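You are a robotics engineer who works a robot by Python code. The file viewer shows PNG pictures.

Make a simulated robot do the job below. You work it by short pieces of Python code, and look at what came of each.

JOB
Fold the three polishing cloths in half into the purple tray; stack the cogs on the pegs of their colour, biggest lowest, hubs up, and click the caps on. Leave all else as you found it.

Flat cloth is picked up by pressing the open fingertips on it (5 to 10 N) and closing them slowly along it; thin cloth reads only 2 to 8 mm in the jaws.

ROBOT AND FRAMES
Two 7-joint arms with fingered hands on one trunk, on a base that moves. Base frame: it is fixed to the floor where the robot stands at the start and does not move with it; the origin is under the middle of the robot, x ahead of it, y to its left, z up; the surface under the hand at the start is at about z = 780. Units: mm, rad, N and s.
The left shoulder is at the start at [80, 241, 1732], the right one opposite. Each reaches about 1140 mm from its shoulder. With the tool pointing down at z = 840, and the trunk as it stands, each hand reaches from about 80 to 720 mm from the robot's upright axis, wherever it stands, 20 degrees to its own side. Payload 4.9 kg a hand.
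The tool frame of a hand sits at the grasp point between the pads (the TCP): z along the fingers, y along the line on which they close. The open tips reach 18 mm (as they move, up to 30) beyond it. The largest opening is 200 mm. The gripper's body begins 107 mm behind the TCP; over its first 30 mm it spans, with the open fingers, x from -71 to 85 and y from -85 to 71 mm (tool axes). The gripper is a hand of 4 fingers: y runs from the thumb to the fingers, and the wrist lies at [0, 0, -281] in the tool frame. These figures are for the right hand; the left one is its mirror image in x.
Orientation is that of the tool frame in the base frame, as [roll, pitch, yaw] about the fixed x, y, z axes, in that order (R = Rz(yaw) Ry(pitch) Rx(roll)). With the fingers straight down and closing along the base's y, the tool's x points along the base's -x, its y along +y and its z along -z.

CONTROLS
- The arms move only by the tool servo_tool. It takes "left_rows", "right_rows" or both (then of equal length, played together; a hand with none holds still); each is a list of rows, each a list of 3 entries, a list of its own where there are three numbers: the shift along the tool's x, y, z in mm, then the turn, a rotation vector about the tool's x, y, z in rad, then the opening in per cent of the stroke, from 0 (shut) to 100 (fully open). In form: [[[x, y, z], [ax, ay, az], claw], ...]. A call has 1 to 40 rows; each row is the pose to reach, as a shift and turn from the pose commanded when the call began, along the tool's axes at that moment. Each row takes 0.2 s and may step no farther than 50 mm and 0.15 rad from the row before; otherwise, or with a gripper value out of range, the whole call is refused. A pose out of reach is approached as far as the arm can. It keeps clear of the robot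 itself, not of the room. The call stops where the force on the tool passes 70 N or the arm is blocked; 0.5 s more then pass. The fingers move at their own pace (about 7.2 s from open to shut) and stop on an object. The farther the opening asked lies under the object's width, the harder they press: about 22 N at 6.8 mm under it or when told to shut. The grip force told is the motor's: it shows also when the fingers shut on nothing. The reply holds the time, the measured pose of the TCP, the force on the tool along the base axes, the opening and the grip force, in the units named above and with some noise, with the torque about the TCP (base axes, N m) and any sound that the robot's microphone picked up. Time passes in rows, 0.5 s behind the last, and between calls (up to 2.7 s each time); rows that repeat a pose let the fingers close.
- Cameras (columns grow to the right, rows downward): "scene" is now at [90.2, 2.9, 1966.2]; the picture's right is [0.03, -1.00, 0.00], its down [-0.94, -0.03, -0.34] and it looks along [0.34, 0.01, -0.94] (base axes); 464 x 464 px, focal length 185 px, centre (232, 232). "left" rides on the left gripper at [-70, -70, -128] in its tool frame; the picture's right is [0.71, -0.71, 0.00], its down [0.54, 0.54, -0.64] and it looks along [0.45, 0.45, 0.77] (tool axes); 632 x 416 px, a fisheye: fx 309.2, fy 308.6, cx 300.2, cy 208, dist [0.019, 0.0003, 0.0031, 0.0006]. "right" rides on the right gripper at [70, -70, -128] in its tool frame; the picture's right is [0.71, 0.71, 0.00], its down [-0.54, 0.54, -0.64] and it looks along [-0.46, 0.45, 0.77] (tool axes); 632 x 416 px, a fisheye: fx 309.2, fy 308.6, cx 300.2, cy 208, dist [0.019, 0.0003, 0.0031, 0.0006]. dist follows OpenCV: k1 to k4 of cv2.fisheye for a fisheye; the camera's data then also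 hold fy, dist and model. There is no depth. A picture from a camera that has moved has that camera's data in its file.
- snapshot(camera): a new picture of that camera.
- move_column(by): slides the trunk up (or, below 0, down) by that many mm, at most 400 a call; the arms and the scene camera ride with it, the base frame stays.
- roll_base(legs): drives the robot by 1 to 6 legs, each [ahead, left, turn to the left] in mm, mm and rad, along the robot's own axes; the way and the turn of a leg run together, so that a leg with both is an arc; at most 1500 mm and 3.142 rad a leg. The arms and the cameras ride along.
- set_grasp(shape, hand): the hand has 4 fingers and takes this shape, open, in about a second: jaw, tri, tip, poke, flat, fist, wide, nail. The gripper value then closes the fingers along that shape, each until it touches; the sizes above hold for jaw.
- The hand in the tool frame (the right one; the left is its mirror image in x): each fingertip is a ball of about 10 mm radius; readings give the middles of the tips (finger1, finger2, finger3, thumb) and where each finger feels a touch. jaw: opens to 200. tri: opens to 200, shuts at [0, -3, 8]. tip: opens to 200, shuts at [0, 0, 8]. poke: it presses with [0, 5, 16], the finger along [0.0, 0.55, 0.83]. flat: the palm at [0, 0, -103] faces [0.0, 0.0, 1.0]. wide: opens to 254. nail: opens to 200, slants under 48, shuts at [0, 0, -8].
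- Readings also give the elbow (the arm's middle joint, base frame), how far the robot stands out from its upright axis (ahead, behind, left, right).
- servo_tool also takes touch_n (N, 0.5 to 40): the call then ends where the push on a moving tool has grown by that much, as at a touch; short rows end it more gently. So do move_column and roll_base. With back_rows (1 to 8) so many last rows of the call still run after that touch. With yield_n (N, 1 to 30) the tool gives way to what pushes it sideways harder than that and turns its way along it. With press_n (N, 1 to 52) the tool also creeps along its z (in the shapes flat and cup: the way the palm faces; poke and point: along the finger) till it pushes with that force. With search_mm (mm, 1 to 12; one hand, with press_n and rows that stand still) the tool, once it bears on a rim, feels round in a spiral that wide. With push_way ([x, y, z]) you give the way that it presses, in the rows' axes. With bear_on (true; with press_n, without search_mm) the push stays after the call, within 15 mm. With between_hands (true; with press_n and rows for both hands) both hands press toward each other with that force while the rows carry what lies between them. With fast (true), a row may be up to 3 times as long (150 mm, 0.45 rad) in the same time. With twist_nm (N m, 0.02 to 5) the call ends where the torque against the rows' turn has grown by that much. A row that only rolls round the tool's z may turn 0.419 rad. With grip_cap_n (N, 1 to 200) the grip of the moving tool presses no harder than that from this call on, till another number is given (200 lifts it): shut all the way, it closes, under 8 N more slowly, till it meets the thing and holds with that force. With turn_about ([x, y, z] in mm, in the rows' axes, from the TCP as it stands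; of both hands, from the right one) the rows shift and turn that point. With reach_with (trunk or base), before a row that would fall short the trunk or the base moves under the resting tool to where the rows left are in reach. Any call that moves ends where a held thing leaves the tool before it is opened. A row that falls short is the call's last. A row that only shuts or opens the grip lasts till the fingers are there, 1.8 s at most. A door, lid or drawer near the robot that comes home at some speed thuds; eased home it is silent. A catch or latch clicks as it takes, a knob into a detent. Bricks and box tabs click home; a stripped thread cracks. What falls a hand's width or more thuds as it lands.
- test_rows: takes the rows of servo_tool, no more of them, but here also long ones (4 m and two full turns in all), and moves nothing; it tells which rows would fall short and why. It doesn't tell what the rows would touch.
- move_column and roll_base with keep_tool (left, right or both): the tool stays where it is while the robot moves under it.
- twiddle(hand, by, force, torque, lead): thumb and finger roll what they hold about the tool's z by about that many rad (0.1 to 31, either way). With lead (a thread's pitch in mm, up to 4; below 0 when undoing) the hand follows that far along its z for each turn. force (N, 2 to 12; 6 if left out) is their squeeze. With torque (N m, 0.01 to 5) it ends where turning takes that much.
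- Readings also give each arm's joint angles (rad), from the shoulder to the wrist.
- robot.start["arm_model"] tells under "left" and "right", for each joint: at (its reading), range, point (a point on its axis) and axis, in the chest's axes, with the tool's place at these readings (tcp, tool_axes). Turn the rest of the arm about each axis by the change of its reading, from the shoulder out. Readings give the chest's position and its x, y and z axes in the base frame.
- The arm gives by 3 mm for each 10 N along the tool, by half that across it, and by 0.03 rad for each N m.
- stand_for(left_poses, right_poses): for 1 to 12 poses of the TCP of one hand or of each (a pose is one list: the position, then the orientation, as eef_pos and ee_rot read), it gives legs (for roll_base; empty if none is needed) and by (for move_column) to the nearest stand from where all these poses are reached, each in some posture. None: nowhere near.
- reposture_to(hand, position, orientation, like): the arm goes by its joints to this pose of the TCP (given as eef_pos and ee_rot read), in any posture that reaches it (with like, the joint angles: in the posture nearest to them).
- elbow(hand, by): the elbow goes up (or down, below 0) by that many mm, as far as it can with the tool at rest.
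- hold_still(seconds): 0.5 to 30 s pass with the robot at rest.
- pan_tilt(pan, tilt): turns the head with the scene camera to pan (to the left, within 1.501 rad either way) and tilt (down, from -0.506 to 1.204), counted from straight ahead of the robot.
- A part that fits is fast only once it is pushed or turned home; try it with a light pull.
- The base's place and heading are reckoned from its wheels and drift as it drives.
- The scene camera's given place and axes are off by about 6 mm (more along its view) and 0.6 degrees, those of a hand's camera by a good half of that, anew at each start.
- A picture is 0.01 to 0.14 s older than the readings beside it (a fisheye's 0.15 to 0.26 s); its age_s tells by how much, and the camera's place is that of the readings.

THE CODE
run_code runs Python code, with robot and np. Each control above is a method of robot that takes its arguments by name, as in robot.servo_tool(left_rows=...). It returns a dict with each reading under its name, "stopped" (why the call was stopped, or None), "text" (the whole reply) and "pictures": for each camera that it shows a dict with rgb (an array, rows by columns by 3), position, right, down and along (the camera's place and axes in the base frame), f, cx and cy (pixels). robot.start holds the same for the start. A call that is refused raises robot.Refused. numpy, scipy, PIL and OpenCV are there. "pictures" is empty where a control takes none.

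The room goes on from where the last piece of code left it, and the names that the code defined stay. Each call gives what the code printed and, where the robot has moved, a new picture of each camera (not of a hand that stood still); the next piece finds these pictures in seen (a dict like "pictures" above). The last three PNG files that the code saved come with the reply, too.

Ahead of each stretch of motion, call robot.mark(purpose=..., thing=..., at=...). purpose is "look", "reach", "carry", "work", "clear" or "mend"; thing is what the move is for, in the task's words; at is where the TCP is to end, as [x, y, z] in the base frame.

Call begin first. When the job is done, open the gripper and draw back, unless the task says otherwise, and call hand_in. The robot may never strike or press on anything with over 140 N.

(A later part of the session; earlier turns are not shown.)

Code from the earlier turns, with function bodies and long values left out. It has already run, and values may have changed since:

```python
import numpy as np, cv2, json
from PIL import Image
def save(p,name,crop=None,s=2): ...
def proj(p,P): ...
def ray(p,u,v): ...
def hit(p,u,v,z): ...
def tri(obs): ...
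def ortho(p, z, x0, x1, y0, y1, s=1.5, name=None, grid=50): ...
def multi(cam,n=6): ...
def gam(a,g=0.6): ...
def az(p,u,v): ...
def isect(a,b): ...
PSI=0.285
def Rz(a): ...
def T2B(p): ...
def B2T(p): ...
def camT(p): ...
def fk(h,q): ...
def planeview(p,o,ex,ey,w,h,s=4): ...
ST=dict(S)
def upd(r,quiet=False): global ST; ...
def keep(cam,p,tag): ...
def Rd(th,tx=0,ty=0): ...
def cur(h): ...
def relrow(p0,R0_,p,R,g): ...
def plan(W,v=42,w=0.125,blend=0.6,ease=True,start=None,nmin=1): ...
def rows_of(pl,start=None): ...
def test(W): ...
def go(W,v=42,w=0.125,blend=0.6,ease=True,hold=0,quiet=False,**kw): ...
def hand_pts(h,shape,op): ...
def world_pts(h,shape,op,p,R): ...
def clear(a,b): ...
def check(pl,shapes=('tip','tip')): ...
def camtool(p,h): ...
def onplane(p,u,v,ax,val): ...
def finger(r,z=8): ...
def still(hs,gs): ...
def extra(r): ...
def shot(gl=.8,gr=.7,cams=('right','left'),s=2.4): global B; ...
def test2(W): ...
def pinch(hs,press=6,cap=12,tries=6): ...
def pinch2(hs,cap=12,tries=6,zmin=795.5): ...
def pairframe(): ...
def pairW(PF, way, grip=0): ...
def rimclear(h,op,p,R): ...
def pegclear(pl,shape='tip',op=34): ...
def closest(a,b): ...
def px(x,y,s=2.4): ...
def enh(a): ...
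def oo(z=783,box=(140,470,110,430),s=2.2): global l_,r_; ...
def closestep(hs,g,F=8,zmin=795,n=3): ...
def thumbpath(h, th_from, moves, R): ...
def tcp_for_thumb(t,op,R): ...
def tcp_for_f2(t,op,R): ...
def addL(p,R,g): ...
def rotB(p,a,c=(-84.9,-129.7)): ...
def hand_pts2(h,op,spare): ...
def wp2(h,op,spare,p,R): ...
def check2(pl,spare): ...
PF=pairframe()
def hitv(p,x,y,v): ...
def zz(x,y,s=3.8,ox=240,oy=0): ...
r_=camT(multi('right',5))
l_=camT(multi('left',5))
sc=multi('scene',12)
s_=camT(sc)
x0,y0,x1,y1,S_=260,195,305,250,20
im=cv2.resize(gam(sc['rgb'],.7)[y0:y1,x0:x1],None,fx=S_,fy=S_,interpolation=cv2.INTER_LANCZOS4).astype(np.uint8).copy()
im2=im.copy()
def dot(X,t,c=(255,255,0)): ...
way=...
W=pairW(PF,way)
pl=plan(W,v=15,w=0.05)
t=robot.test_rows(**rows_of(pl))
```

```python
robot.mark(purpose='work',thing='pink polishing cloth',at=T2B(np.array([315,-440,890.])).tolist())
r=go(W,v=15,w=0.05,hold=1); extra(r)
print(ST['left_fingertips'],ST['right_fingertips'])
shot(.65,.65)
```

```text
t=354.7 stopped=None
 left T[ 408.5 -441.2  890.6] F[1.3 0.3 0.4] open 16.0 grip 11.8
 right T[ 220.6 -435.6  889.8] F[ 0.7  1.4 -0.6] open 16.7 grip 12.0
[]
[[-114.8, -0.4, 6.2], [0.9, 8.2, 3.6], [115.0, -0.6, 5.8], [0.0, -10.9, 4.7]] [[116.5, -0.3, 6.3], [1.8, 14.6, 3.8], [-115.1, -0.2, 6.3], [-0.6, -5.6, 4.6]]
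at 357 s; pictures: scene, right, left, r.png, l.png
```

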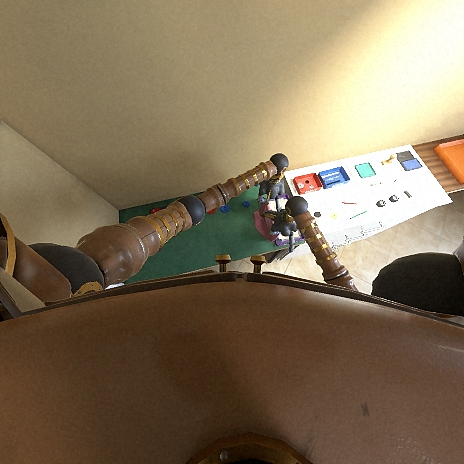

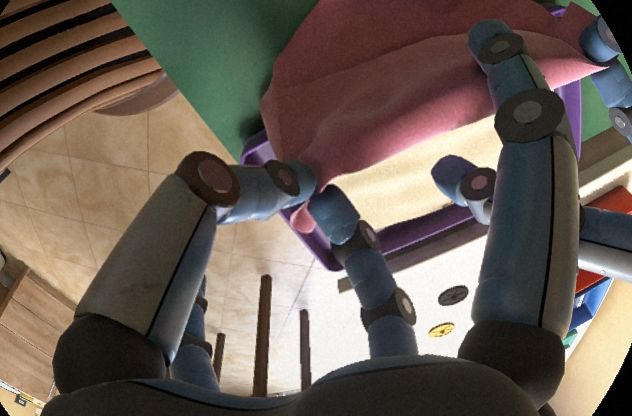

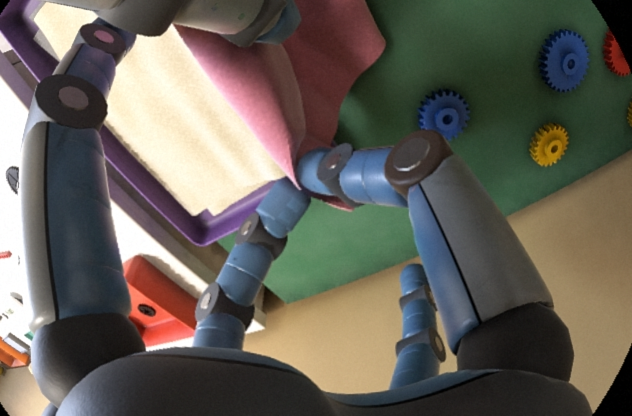

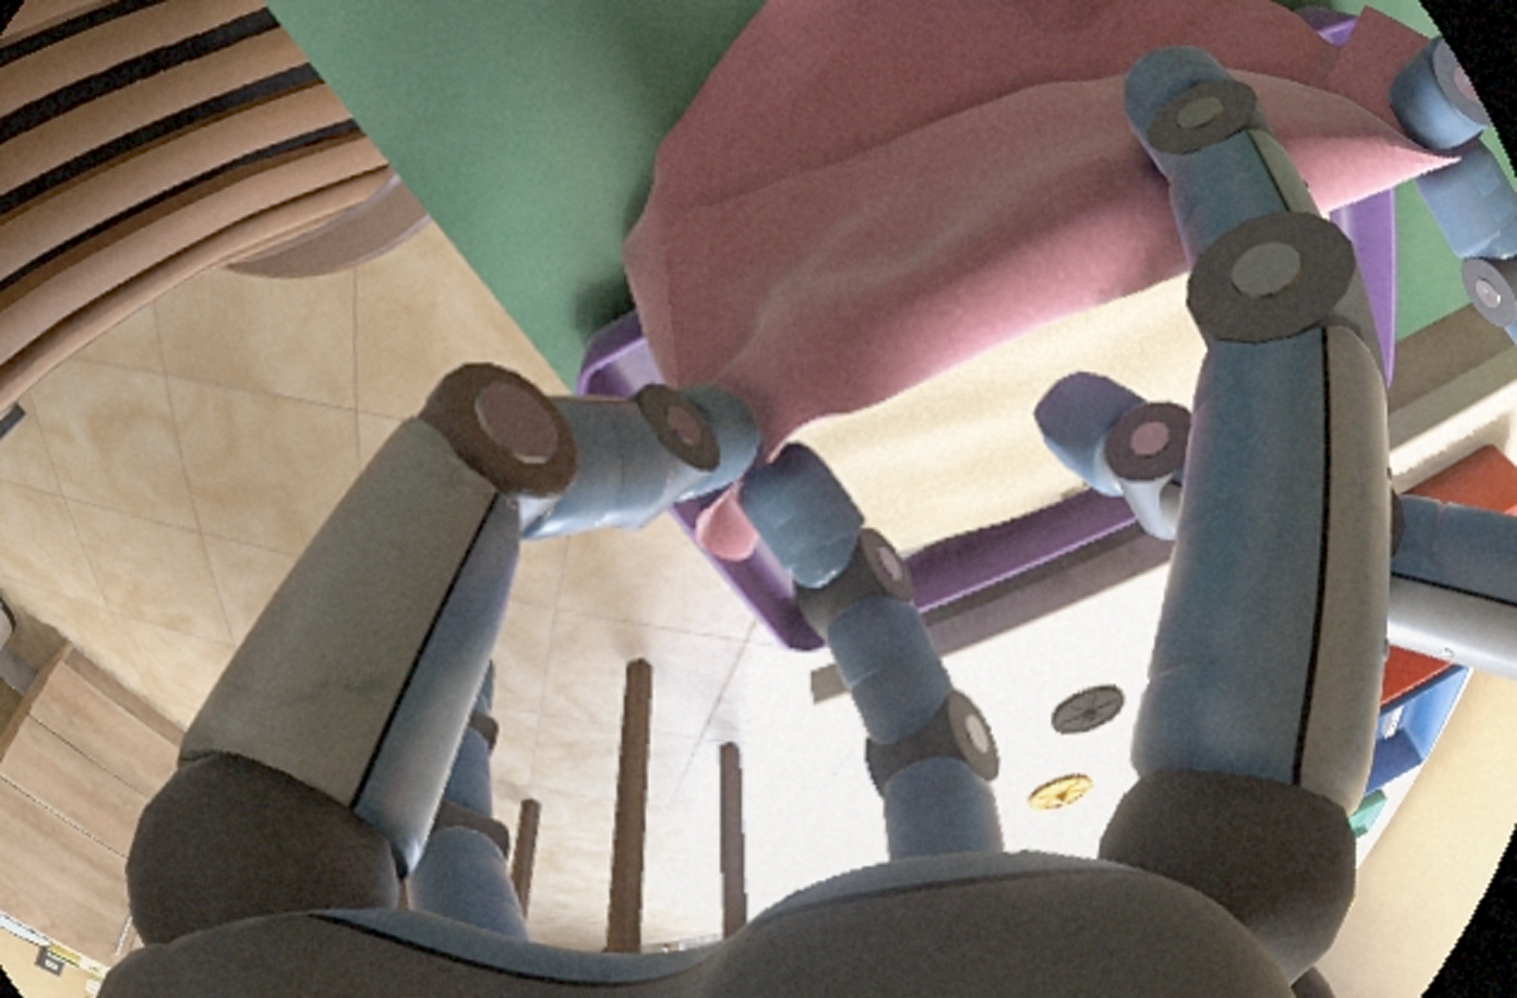

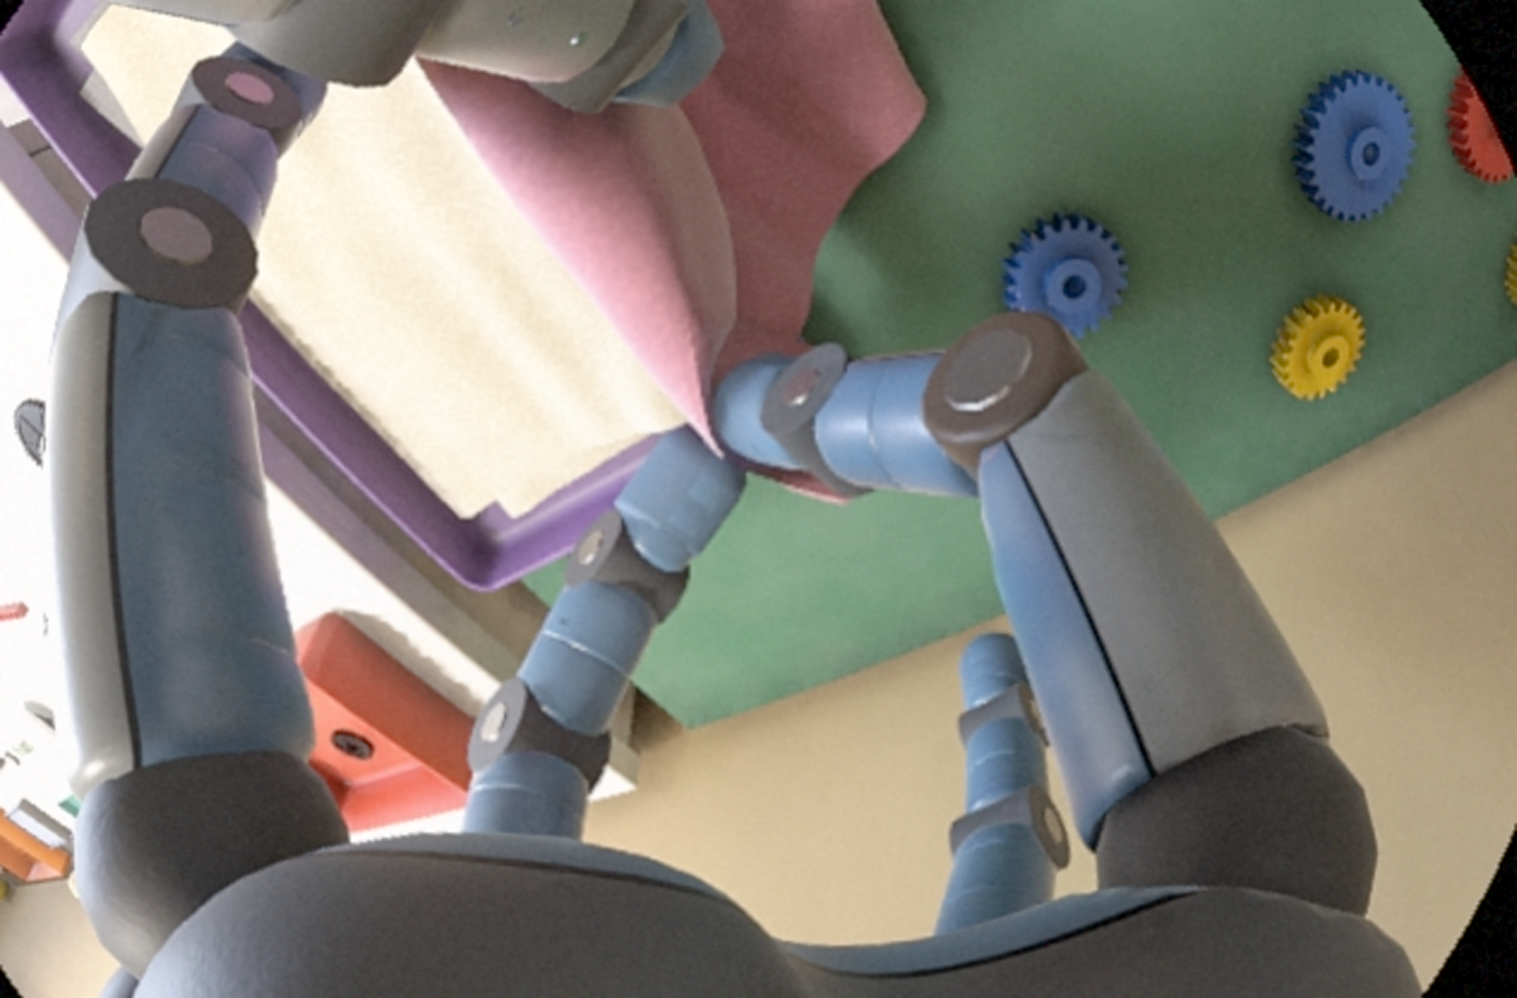

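```python
r_=camT(multi('right',5)); l_=camT(multi('left',5)); sc=multi('scene',10); s_=camT(sc)
Image.fromarray(np.hstack([gam(ortho(p,790,150,480,-520,-300,s=2.3),.65) for p in (r_,l_,s_)])).save('o.png')
save(gam(r_['rgb'],.55),'zr.png',(230,0,632,260),3.8)
save(gam(l_['rgb'],.6),'zl.png',(200,0,420,220),5)
```

```text
at 358 s; pictures: o.png, zr.png, zl.png
```

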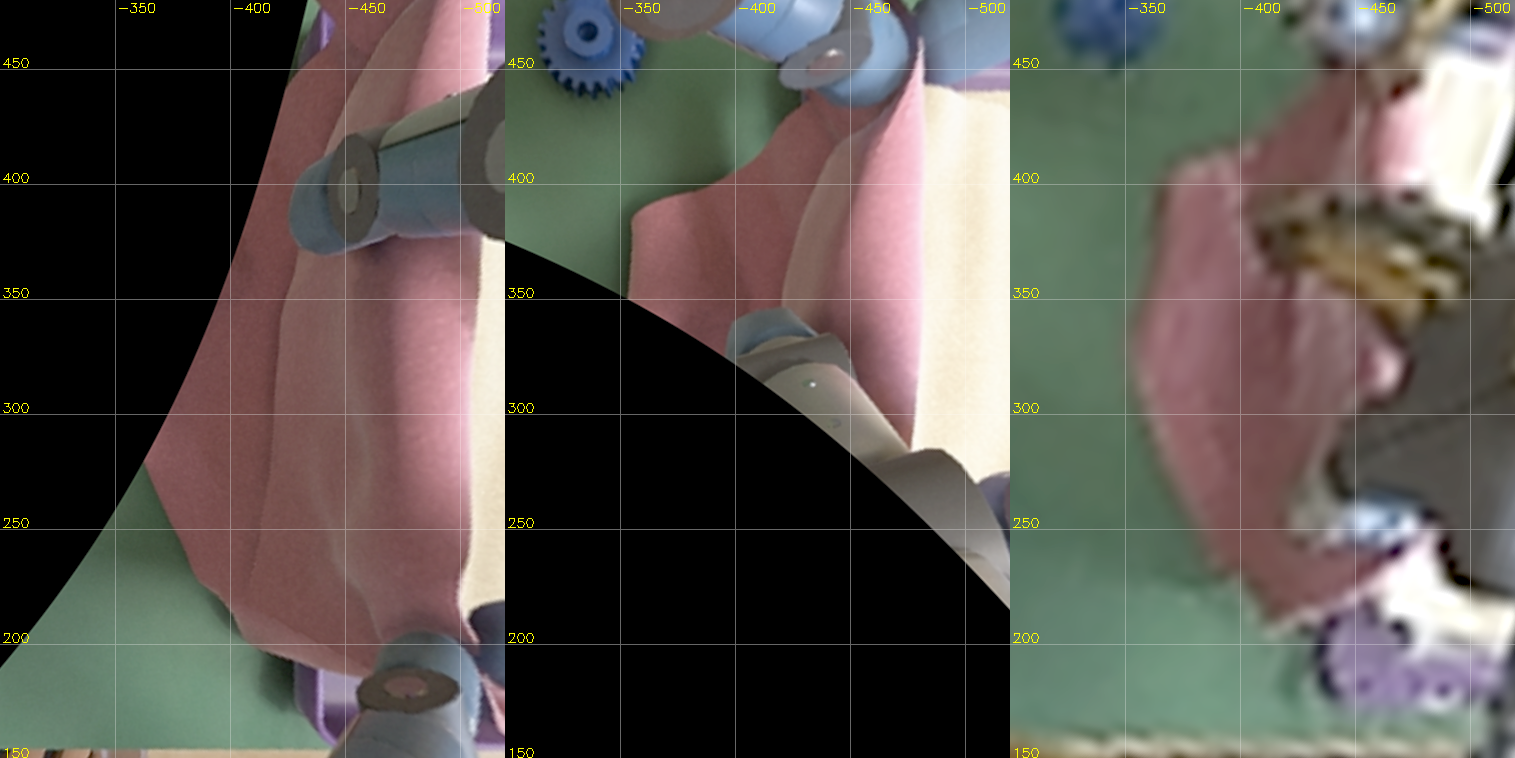

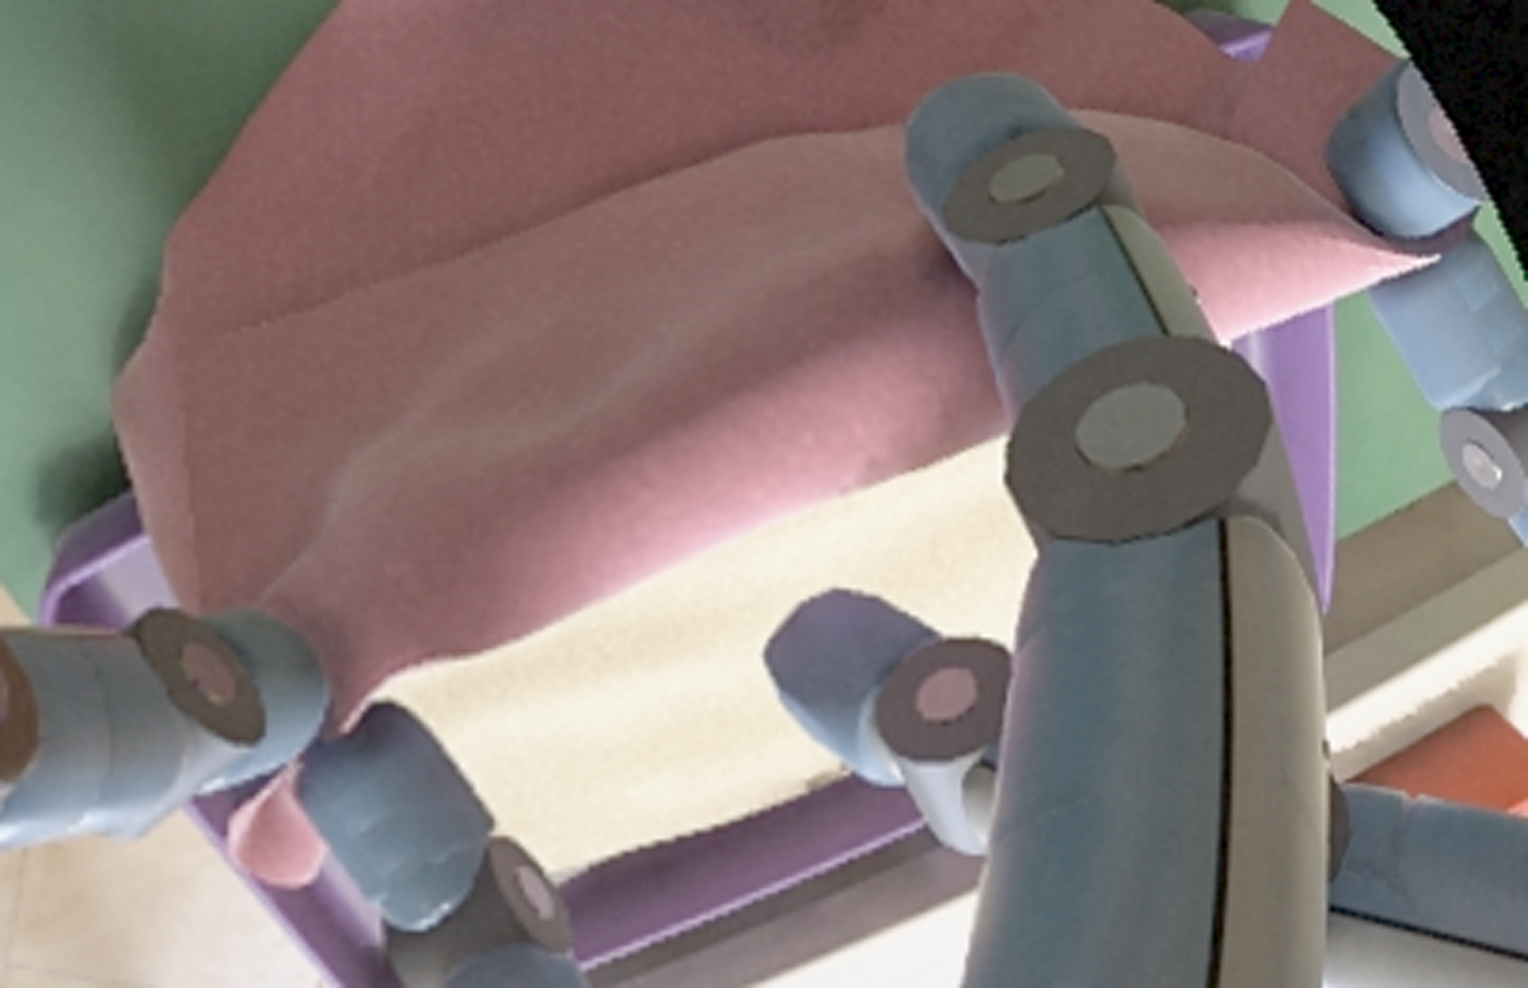

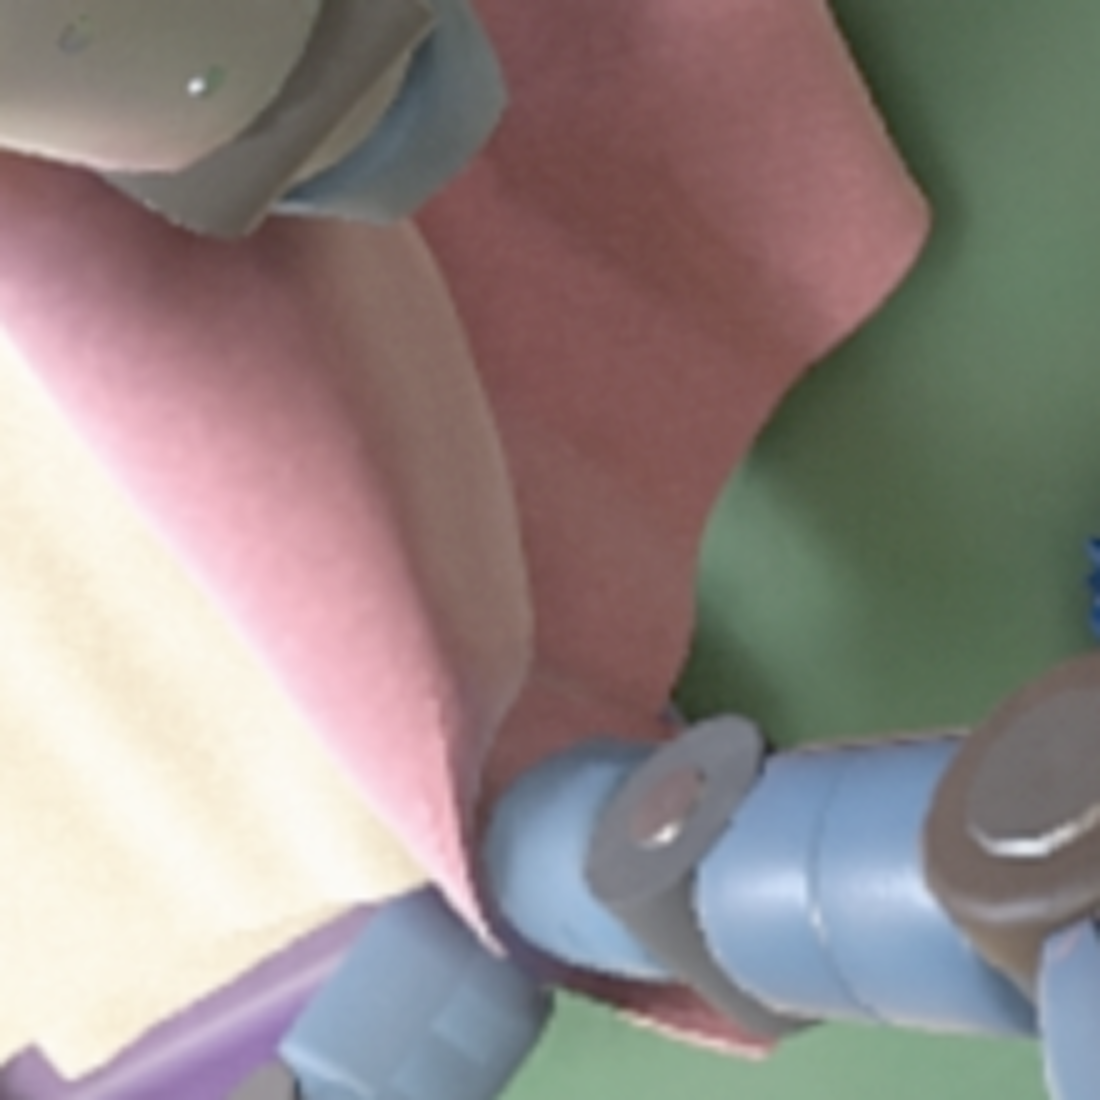

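```python
PF['D']=183
way=[(317,-470,882,0,0,0),(319,-520,866,0,0,0),(320,-560,852,0,0,0)]
W=pairW(PF,way)
pl=plan(W,v=12,w=0.05)
print(len(pl['left']),min(check2(pl,dict(left=116,right=116))))
t=robot.test_rows(**rows_of(pl)); print(t['text'].split('\n')[0])
if 'every row' in t['text']:
    r=go(W,v=12,w=0.05,hold=1); extra(r)
    print(ST['left_fingertips'],ST['right_fingertips'])
    shot(.65,.65)
```

```text
12 23
left hand would fall short: row 10, 11, 12 (row 10: the arm is stretched; short by 4.0 mm and 0.0 rad; the last pose is in reach with the trunk moved by -50.0 mm; with reach_with the robot looks for a place from which the rows are in reach)
at 358 s; pictures: scene
```

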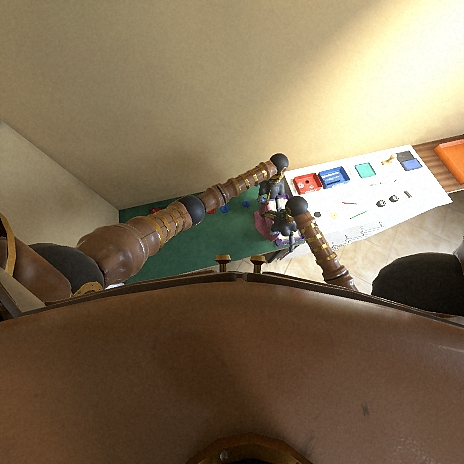

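```python
robot.mark(purpose='work',thing='pink polishing cloth',at=T2B(np.array([319,-552,850.])).tolist())
W=pairW(PF,[(318,-462,888,0,0,0)])
r=go(W,v=10,w=0.05,quiet=True)
hd=ST['robot x, y, heading'][2]; d=90; a=PSI-hd
r=upd(robot.roll_base(legs=[[d*np.sin(a),-d*np.cos(a),0]])); extra(r)
if r['stopped'] is None:
    r=upd(robot.move_column(by=-38)); extra(r)
print(ST['robot x, y, heading'],ST['chest position'])
print(ST['left_fingertips'],ST['right_fingertips'])
shot(.65,.65)
```

```text
t=361.8 stopped=None
 left T[ 409.  -554.9  887.8] F[-0.   0.9  1.4] open 16.0 grip 11.9
 right T[ 224.5 -549.8  887.7] F[ 0.9  0.4 -0.2] open 16.7 grip 11.3
[]
t=363.3 stopped=None
 left T[ 408.7 -553.2  850.6] F[ 0.9 -1.1  0.6] open 16.0 grip 12.4
 right T[ 224.4 -548.   850.8] F[ 0.2  0.4 -0.9] open 16.7 grip 11.4
[]
[-57.0, -215.6, -0.001] [-57.2, -218.6, 1514.3]
[[-114.8, -0.4, 6.2], [0.9, 8.2, 3.6], [115.0, -0.6, 5.8], [0.0, -10.9, 4.7]] [[116.5, -0.3, 6.3], [1.8, 14.6, 3.8], [-115.1, -0.2, 6.3], [-0.6, -5.6, 4.6]]
at 363 s; pictures: scene, right, left, r.png, l.png
```

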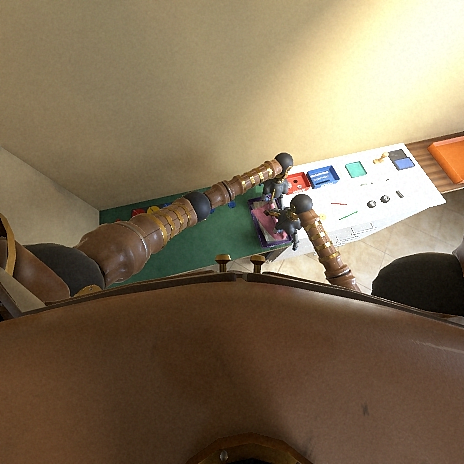

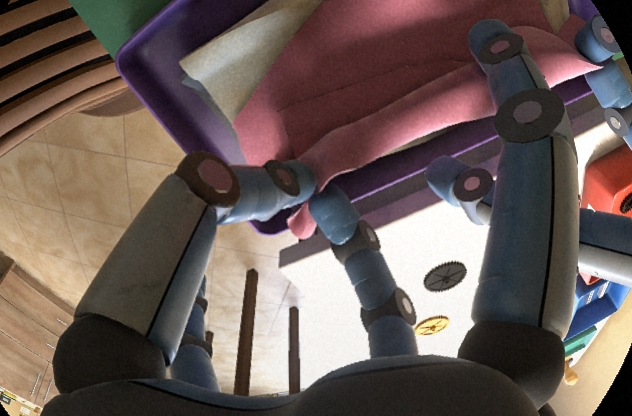

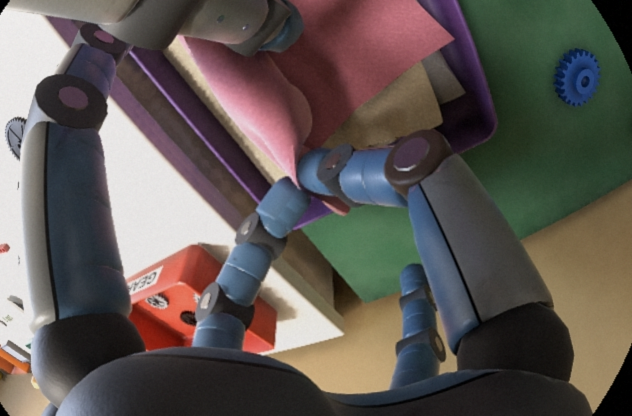

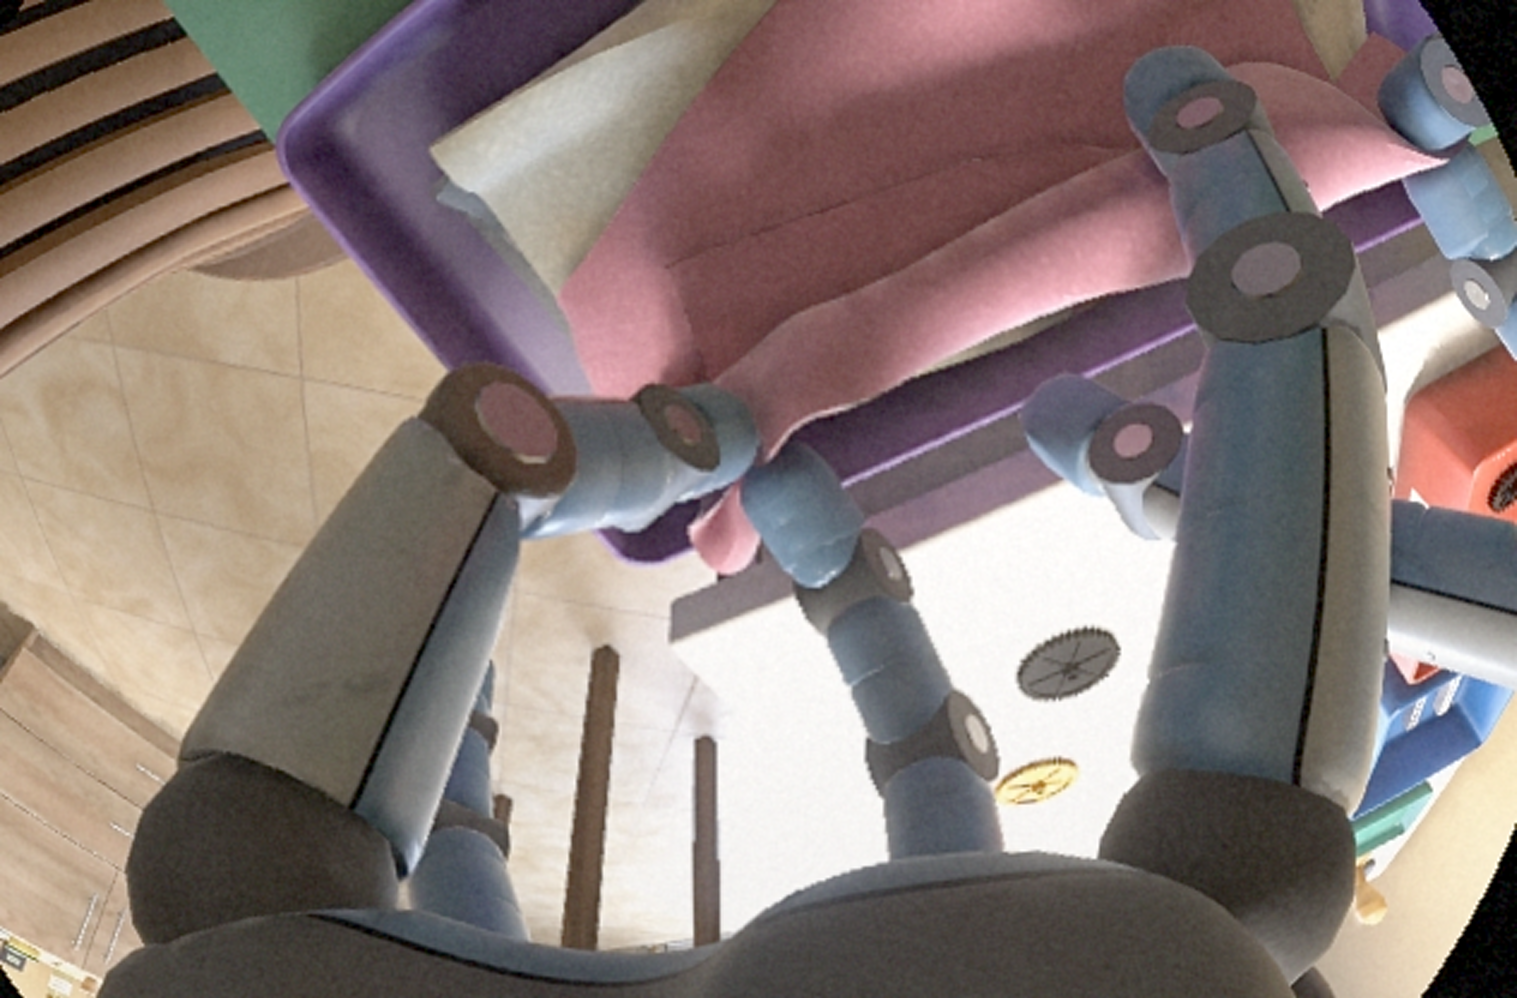

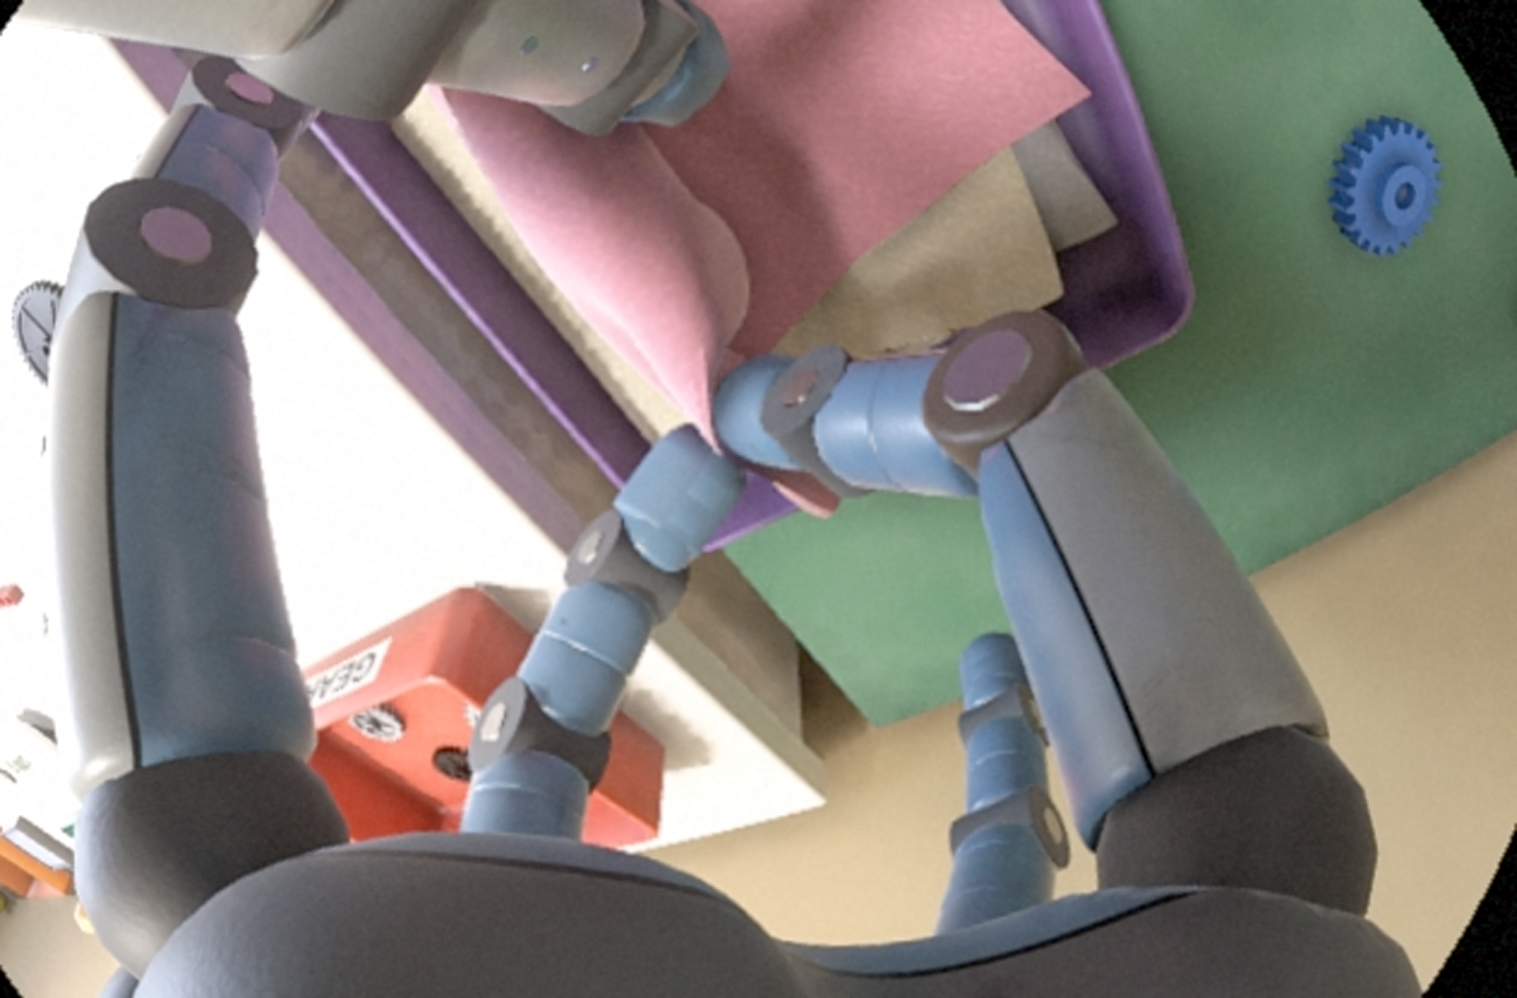

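```python
def oo3(z=798,box=(150,480,-620,-410),s=2.4,g=.65):
    global r_,l_,s_
    r_=camT(multi('right',4)); l_=camT(multi('left',4)); s_=camT(multi('scene',10))
    Image.fromarray(np.hstack([gam(ortho(p,z,*box,s=s),g) for p in (r_,l_,s_)])).save('o.png')
oo3()
save(gam(r_['rgb'],.55),'zr.png',(170,0,632,260),3.3)
```

```text
at 363 s; pictures: o.png, zr.png
```

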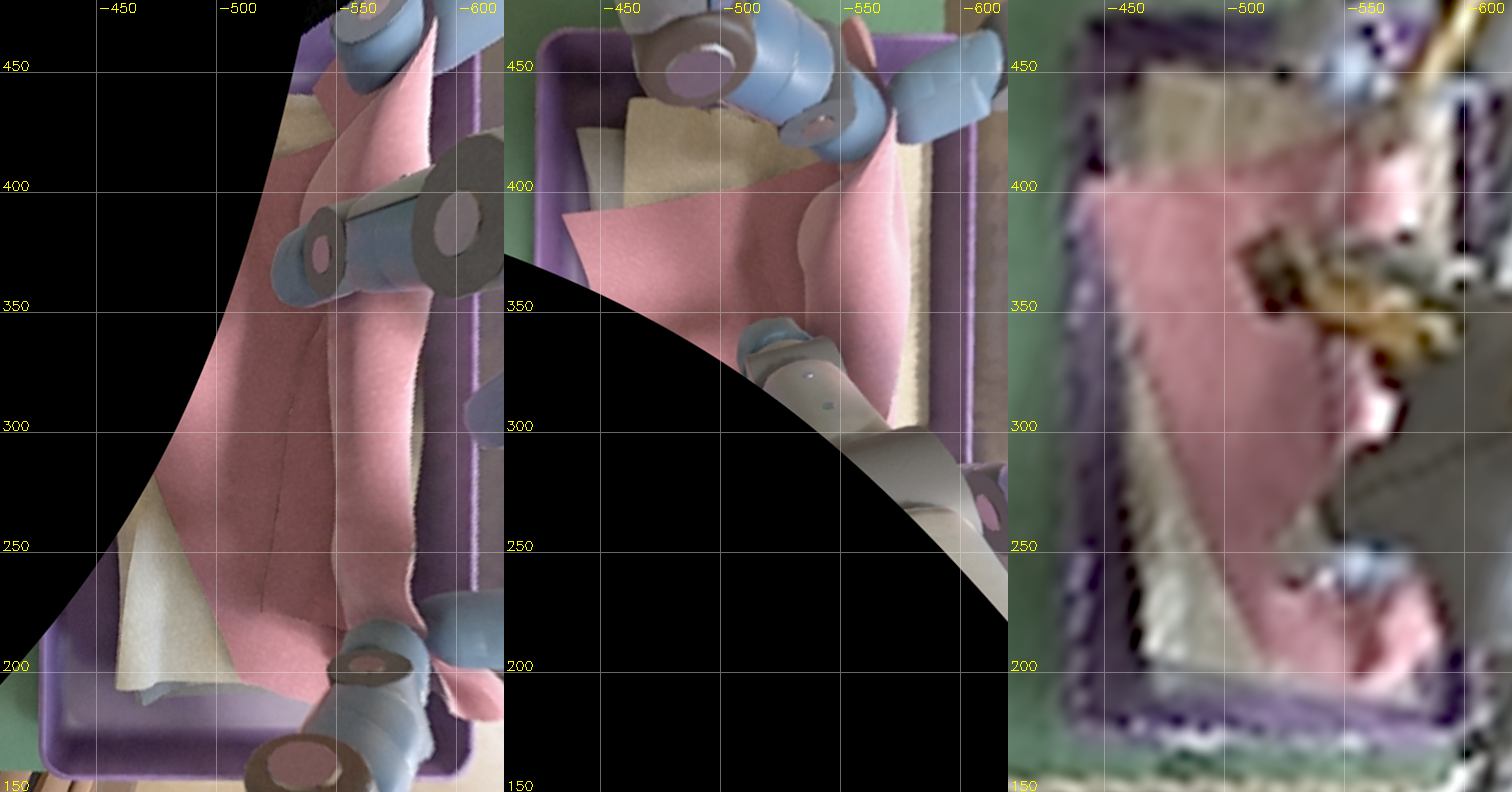

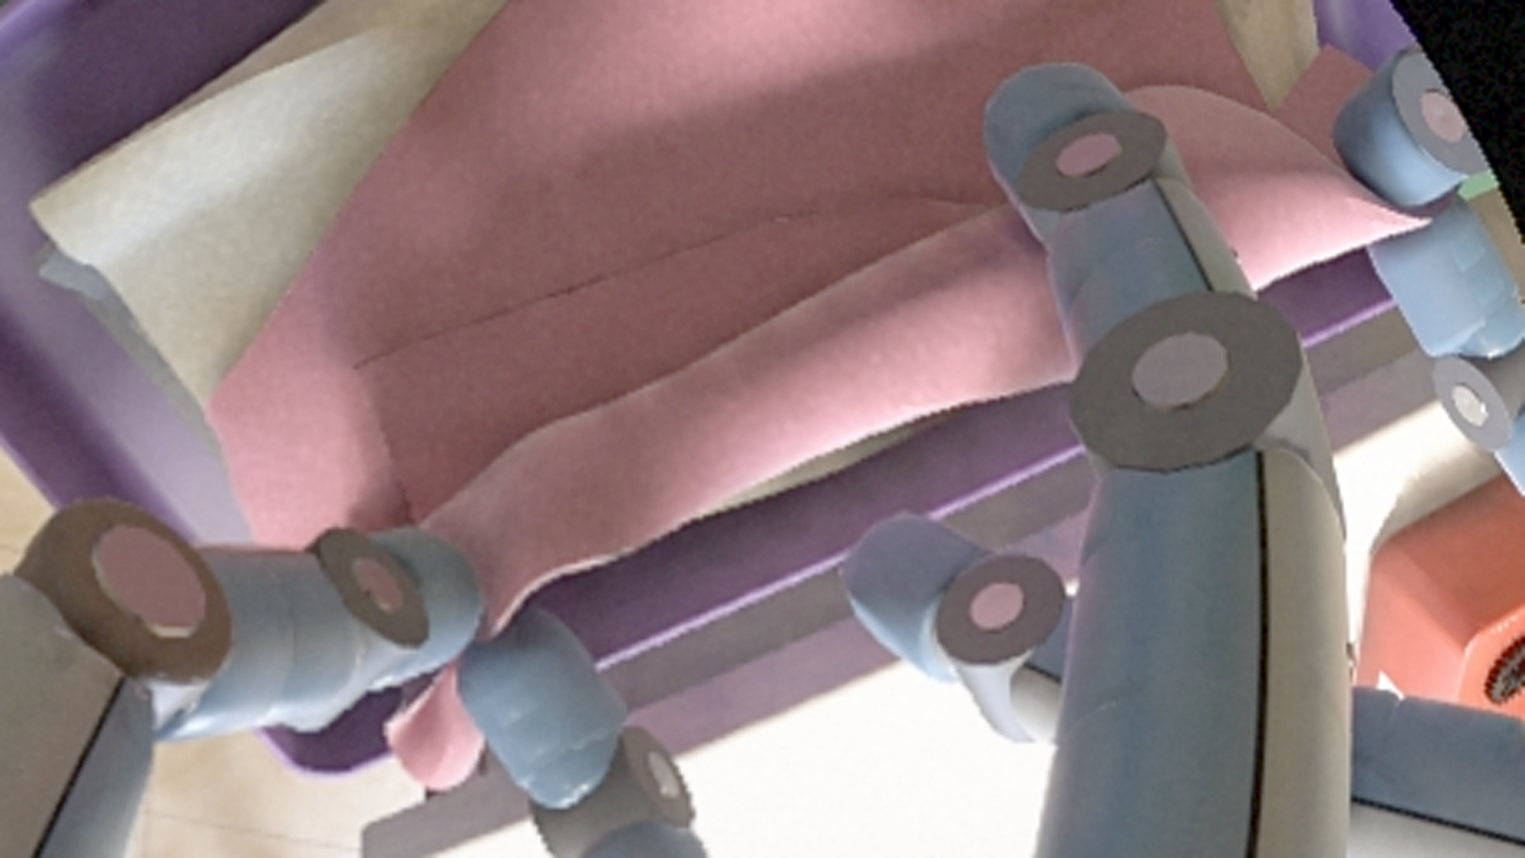

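```python
robot.mark(purpose='mend',thing='pink polishing cloth',at=T2B(np.array([318,-470,1000.])).tolist())
PF['D']=184
W=pairW(PF,[(317,-530,885,0,0,0),(318,-480,915,0,0,0)])
pl=plan(W,v=14,w=0.05)
t=robot.test_rows(**rows_of(pl)); print(t['text'].split('\n')[0])
if 'every row' in t['text']:
    r=go(W,v=14,w=0.05,quiet=True)
    r=upd(robot.move_column(by=90)); extra(r)
    print(ST['left_fingertips'],ST['right_fingertips'])
    shot(.65,.65)
```

```text
every row is in reach
t=367.7 stopped=None
 left T[ 410.6 -481.2 1003.8] F[0.6 0.  0.8] open 16.0 grip 12.0
 right T[ 225.6 -476.6 1003.8] F[ 0.3 -0.7 -0.5] open 16.7 grip 12.2
[]
[[-114.8, -0.4, 6.2], [0.9, 8.2, 3.6], [115.0, -0.6, 5.8], [0.0, -10.9, 4.7]] [[116.5, -0.3, 6.3], [1.8, 14.6, 3.8], [-115.1, -0.2, 6.3], [-0.6, -5.6, 4.6]]
at 370 s; pictures: scene, right, left, r.png, l.png
```

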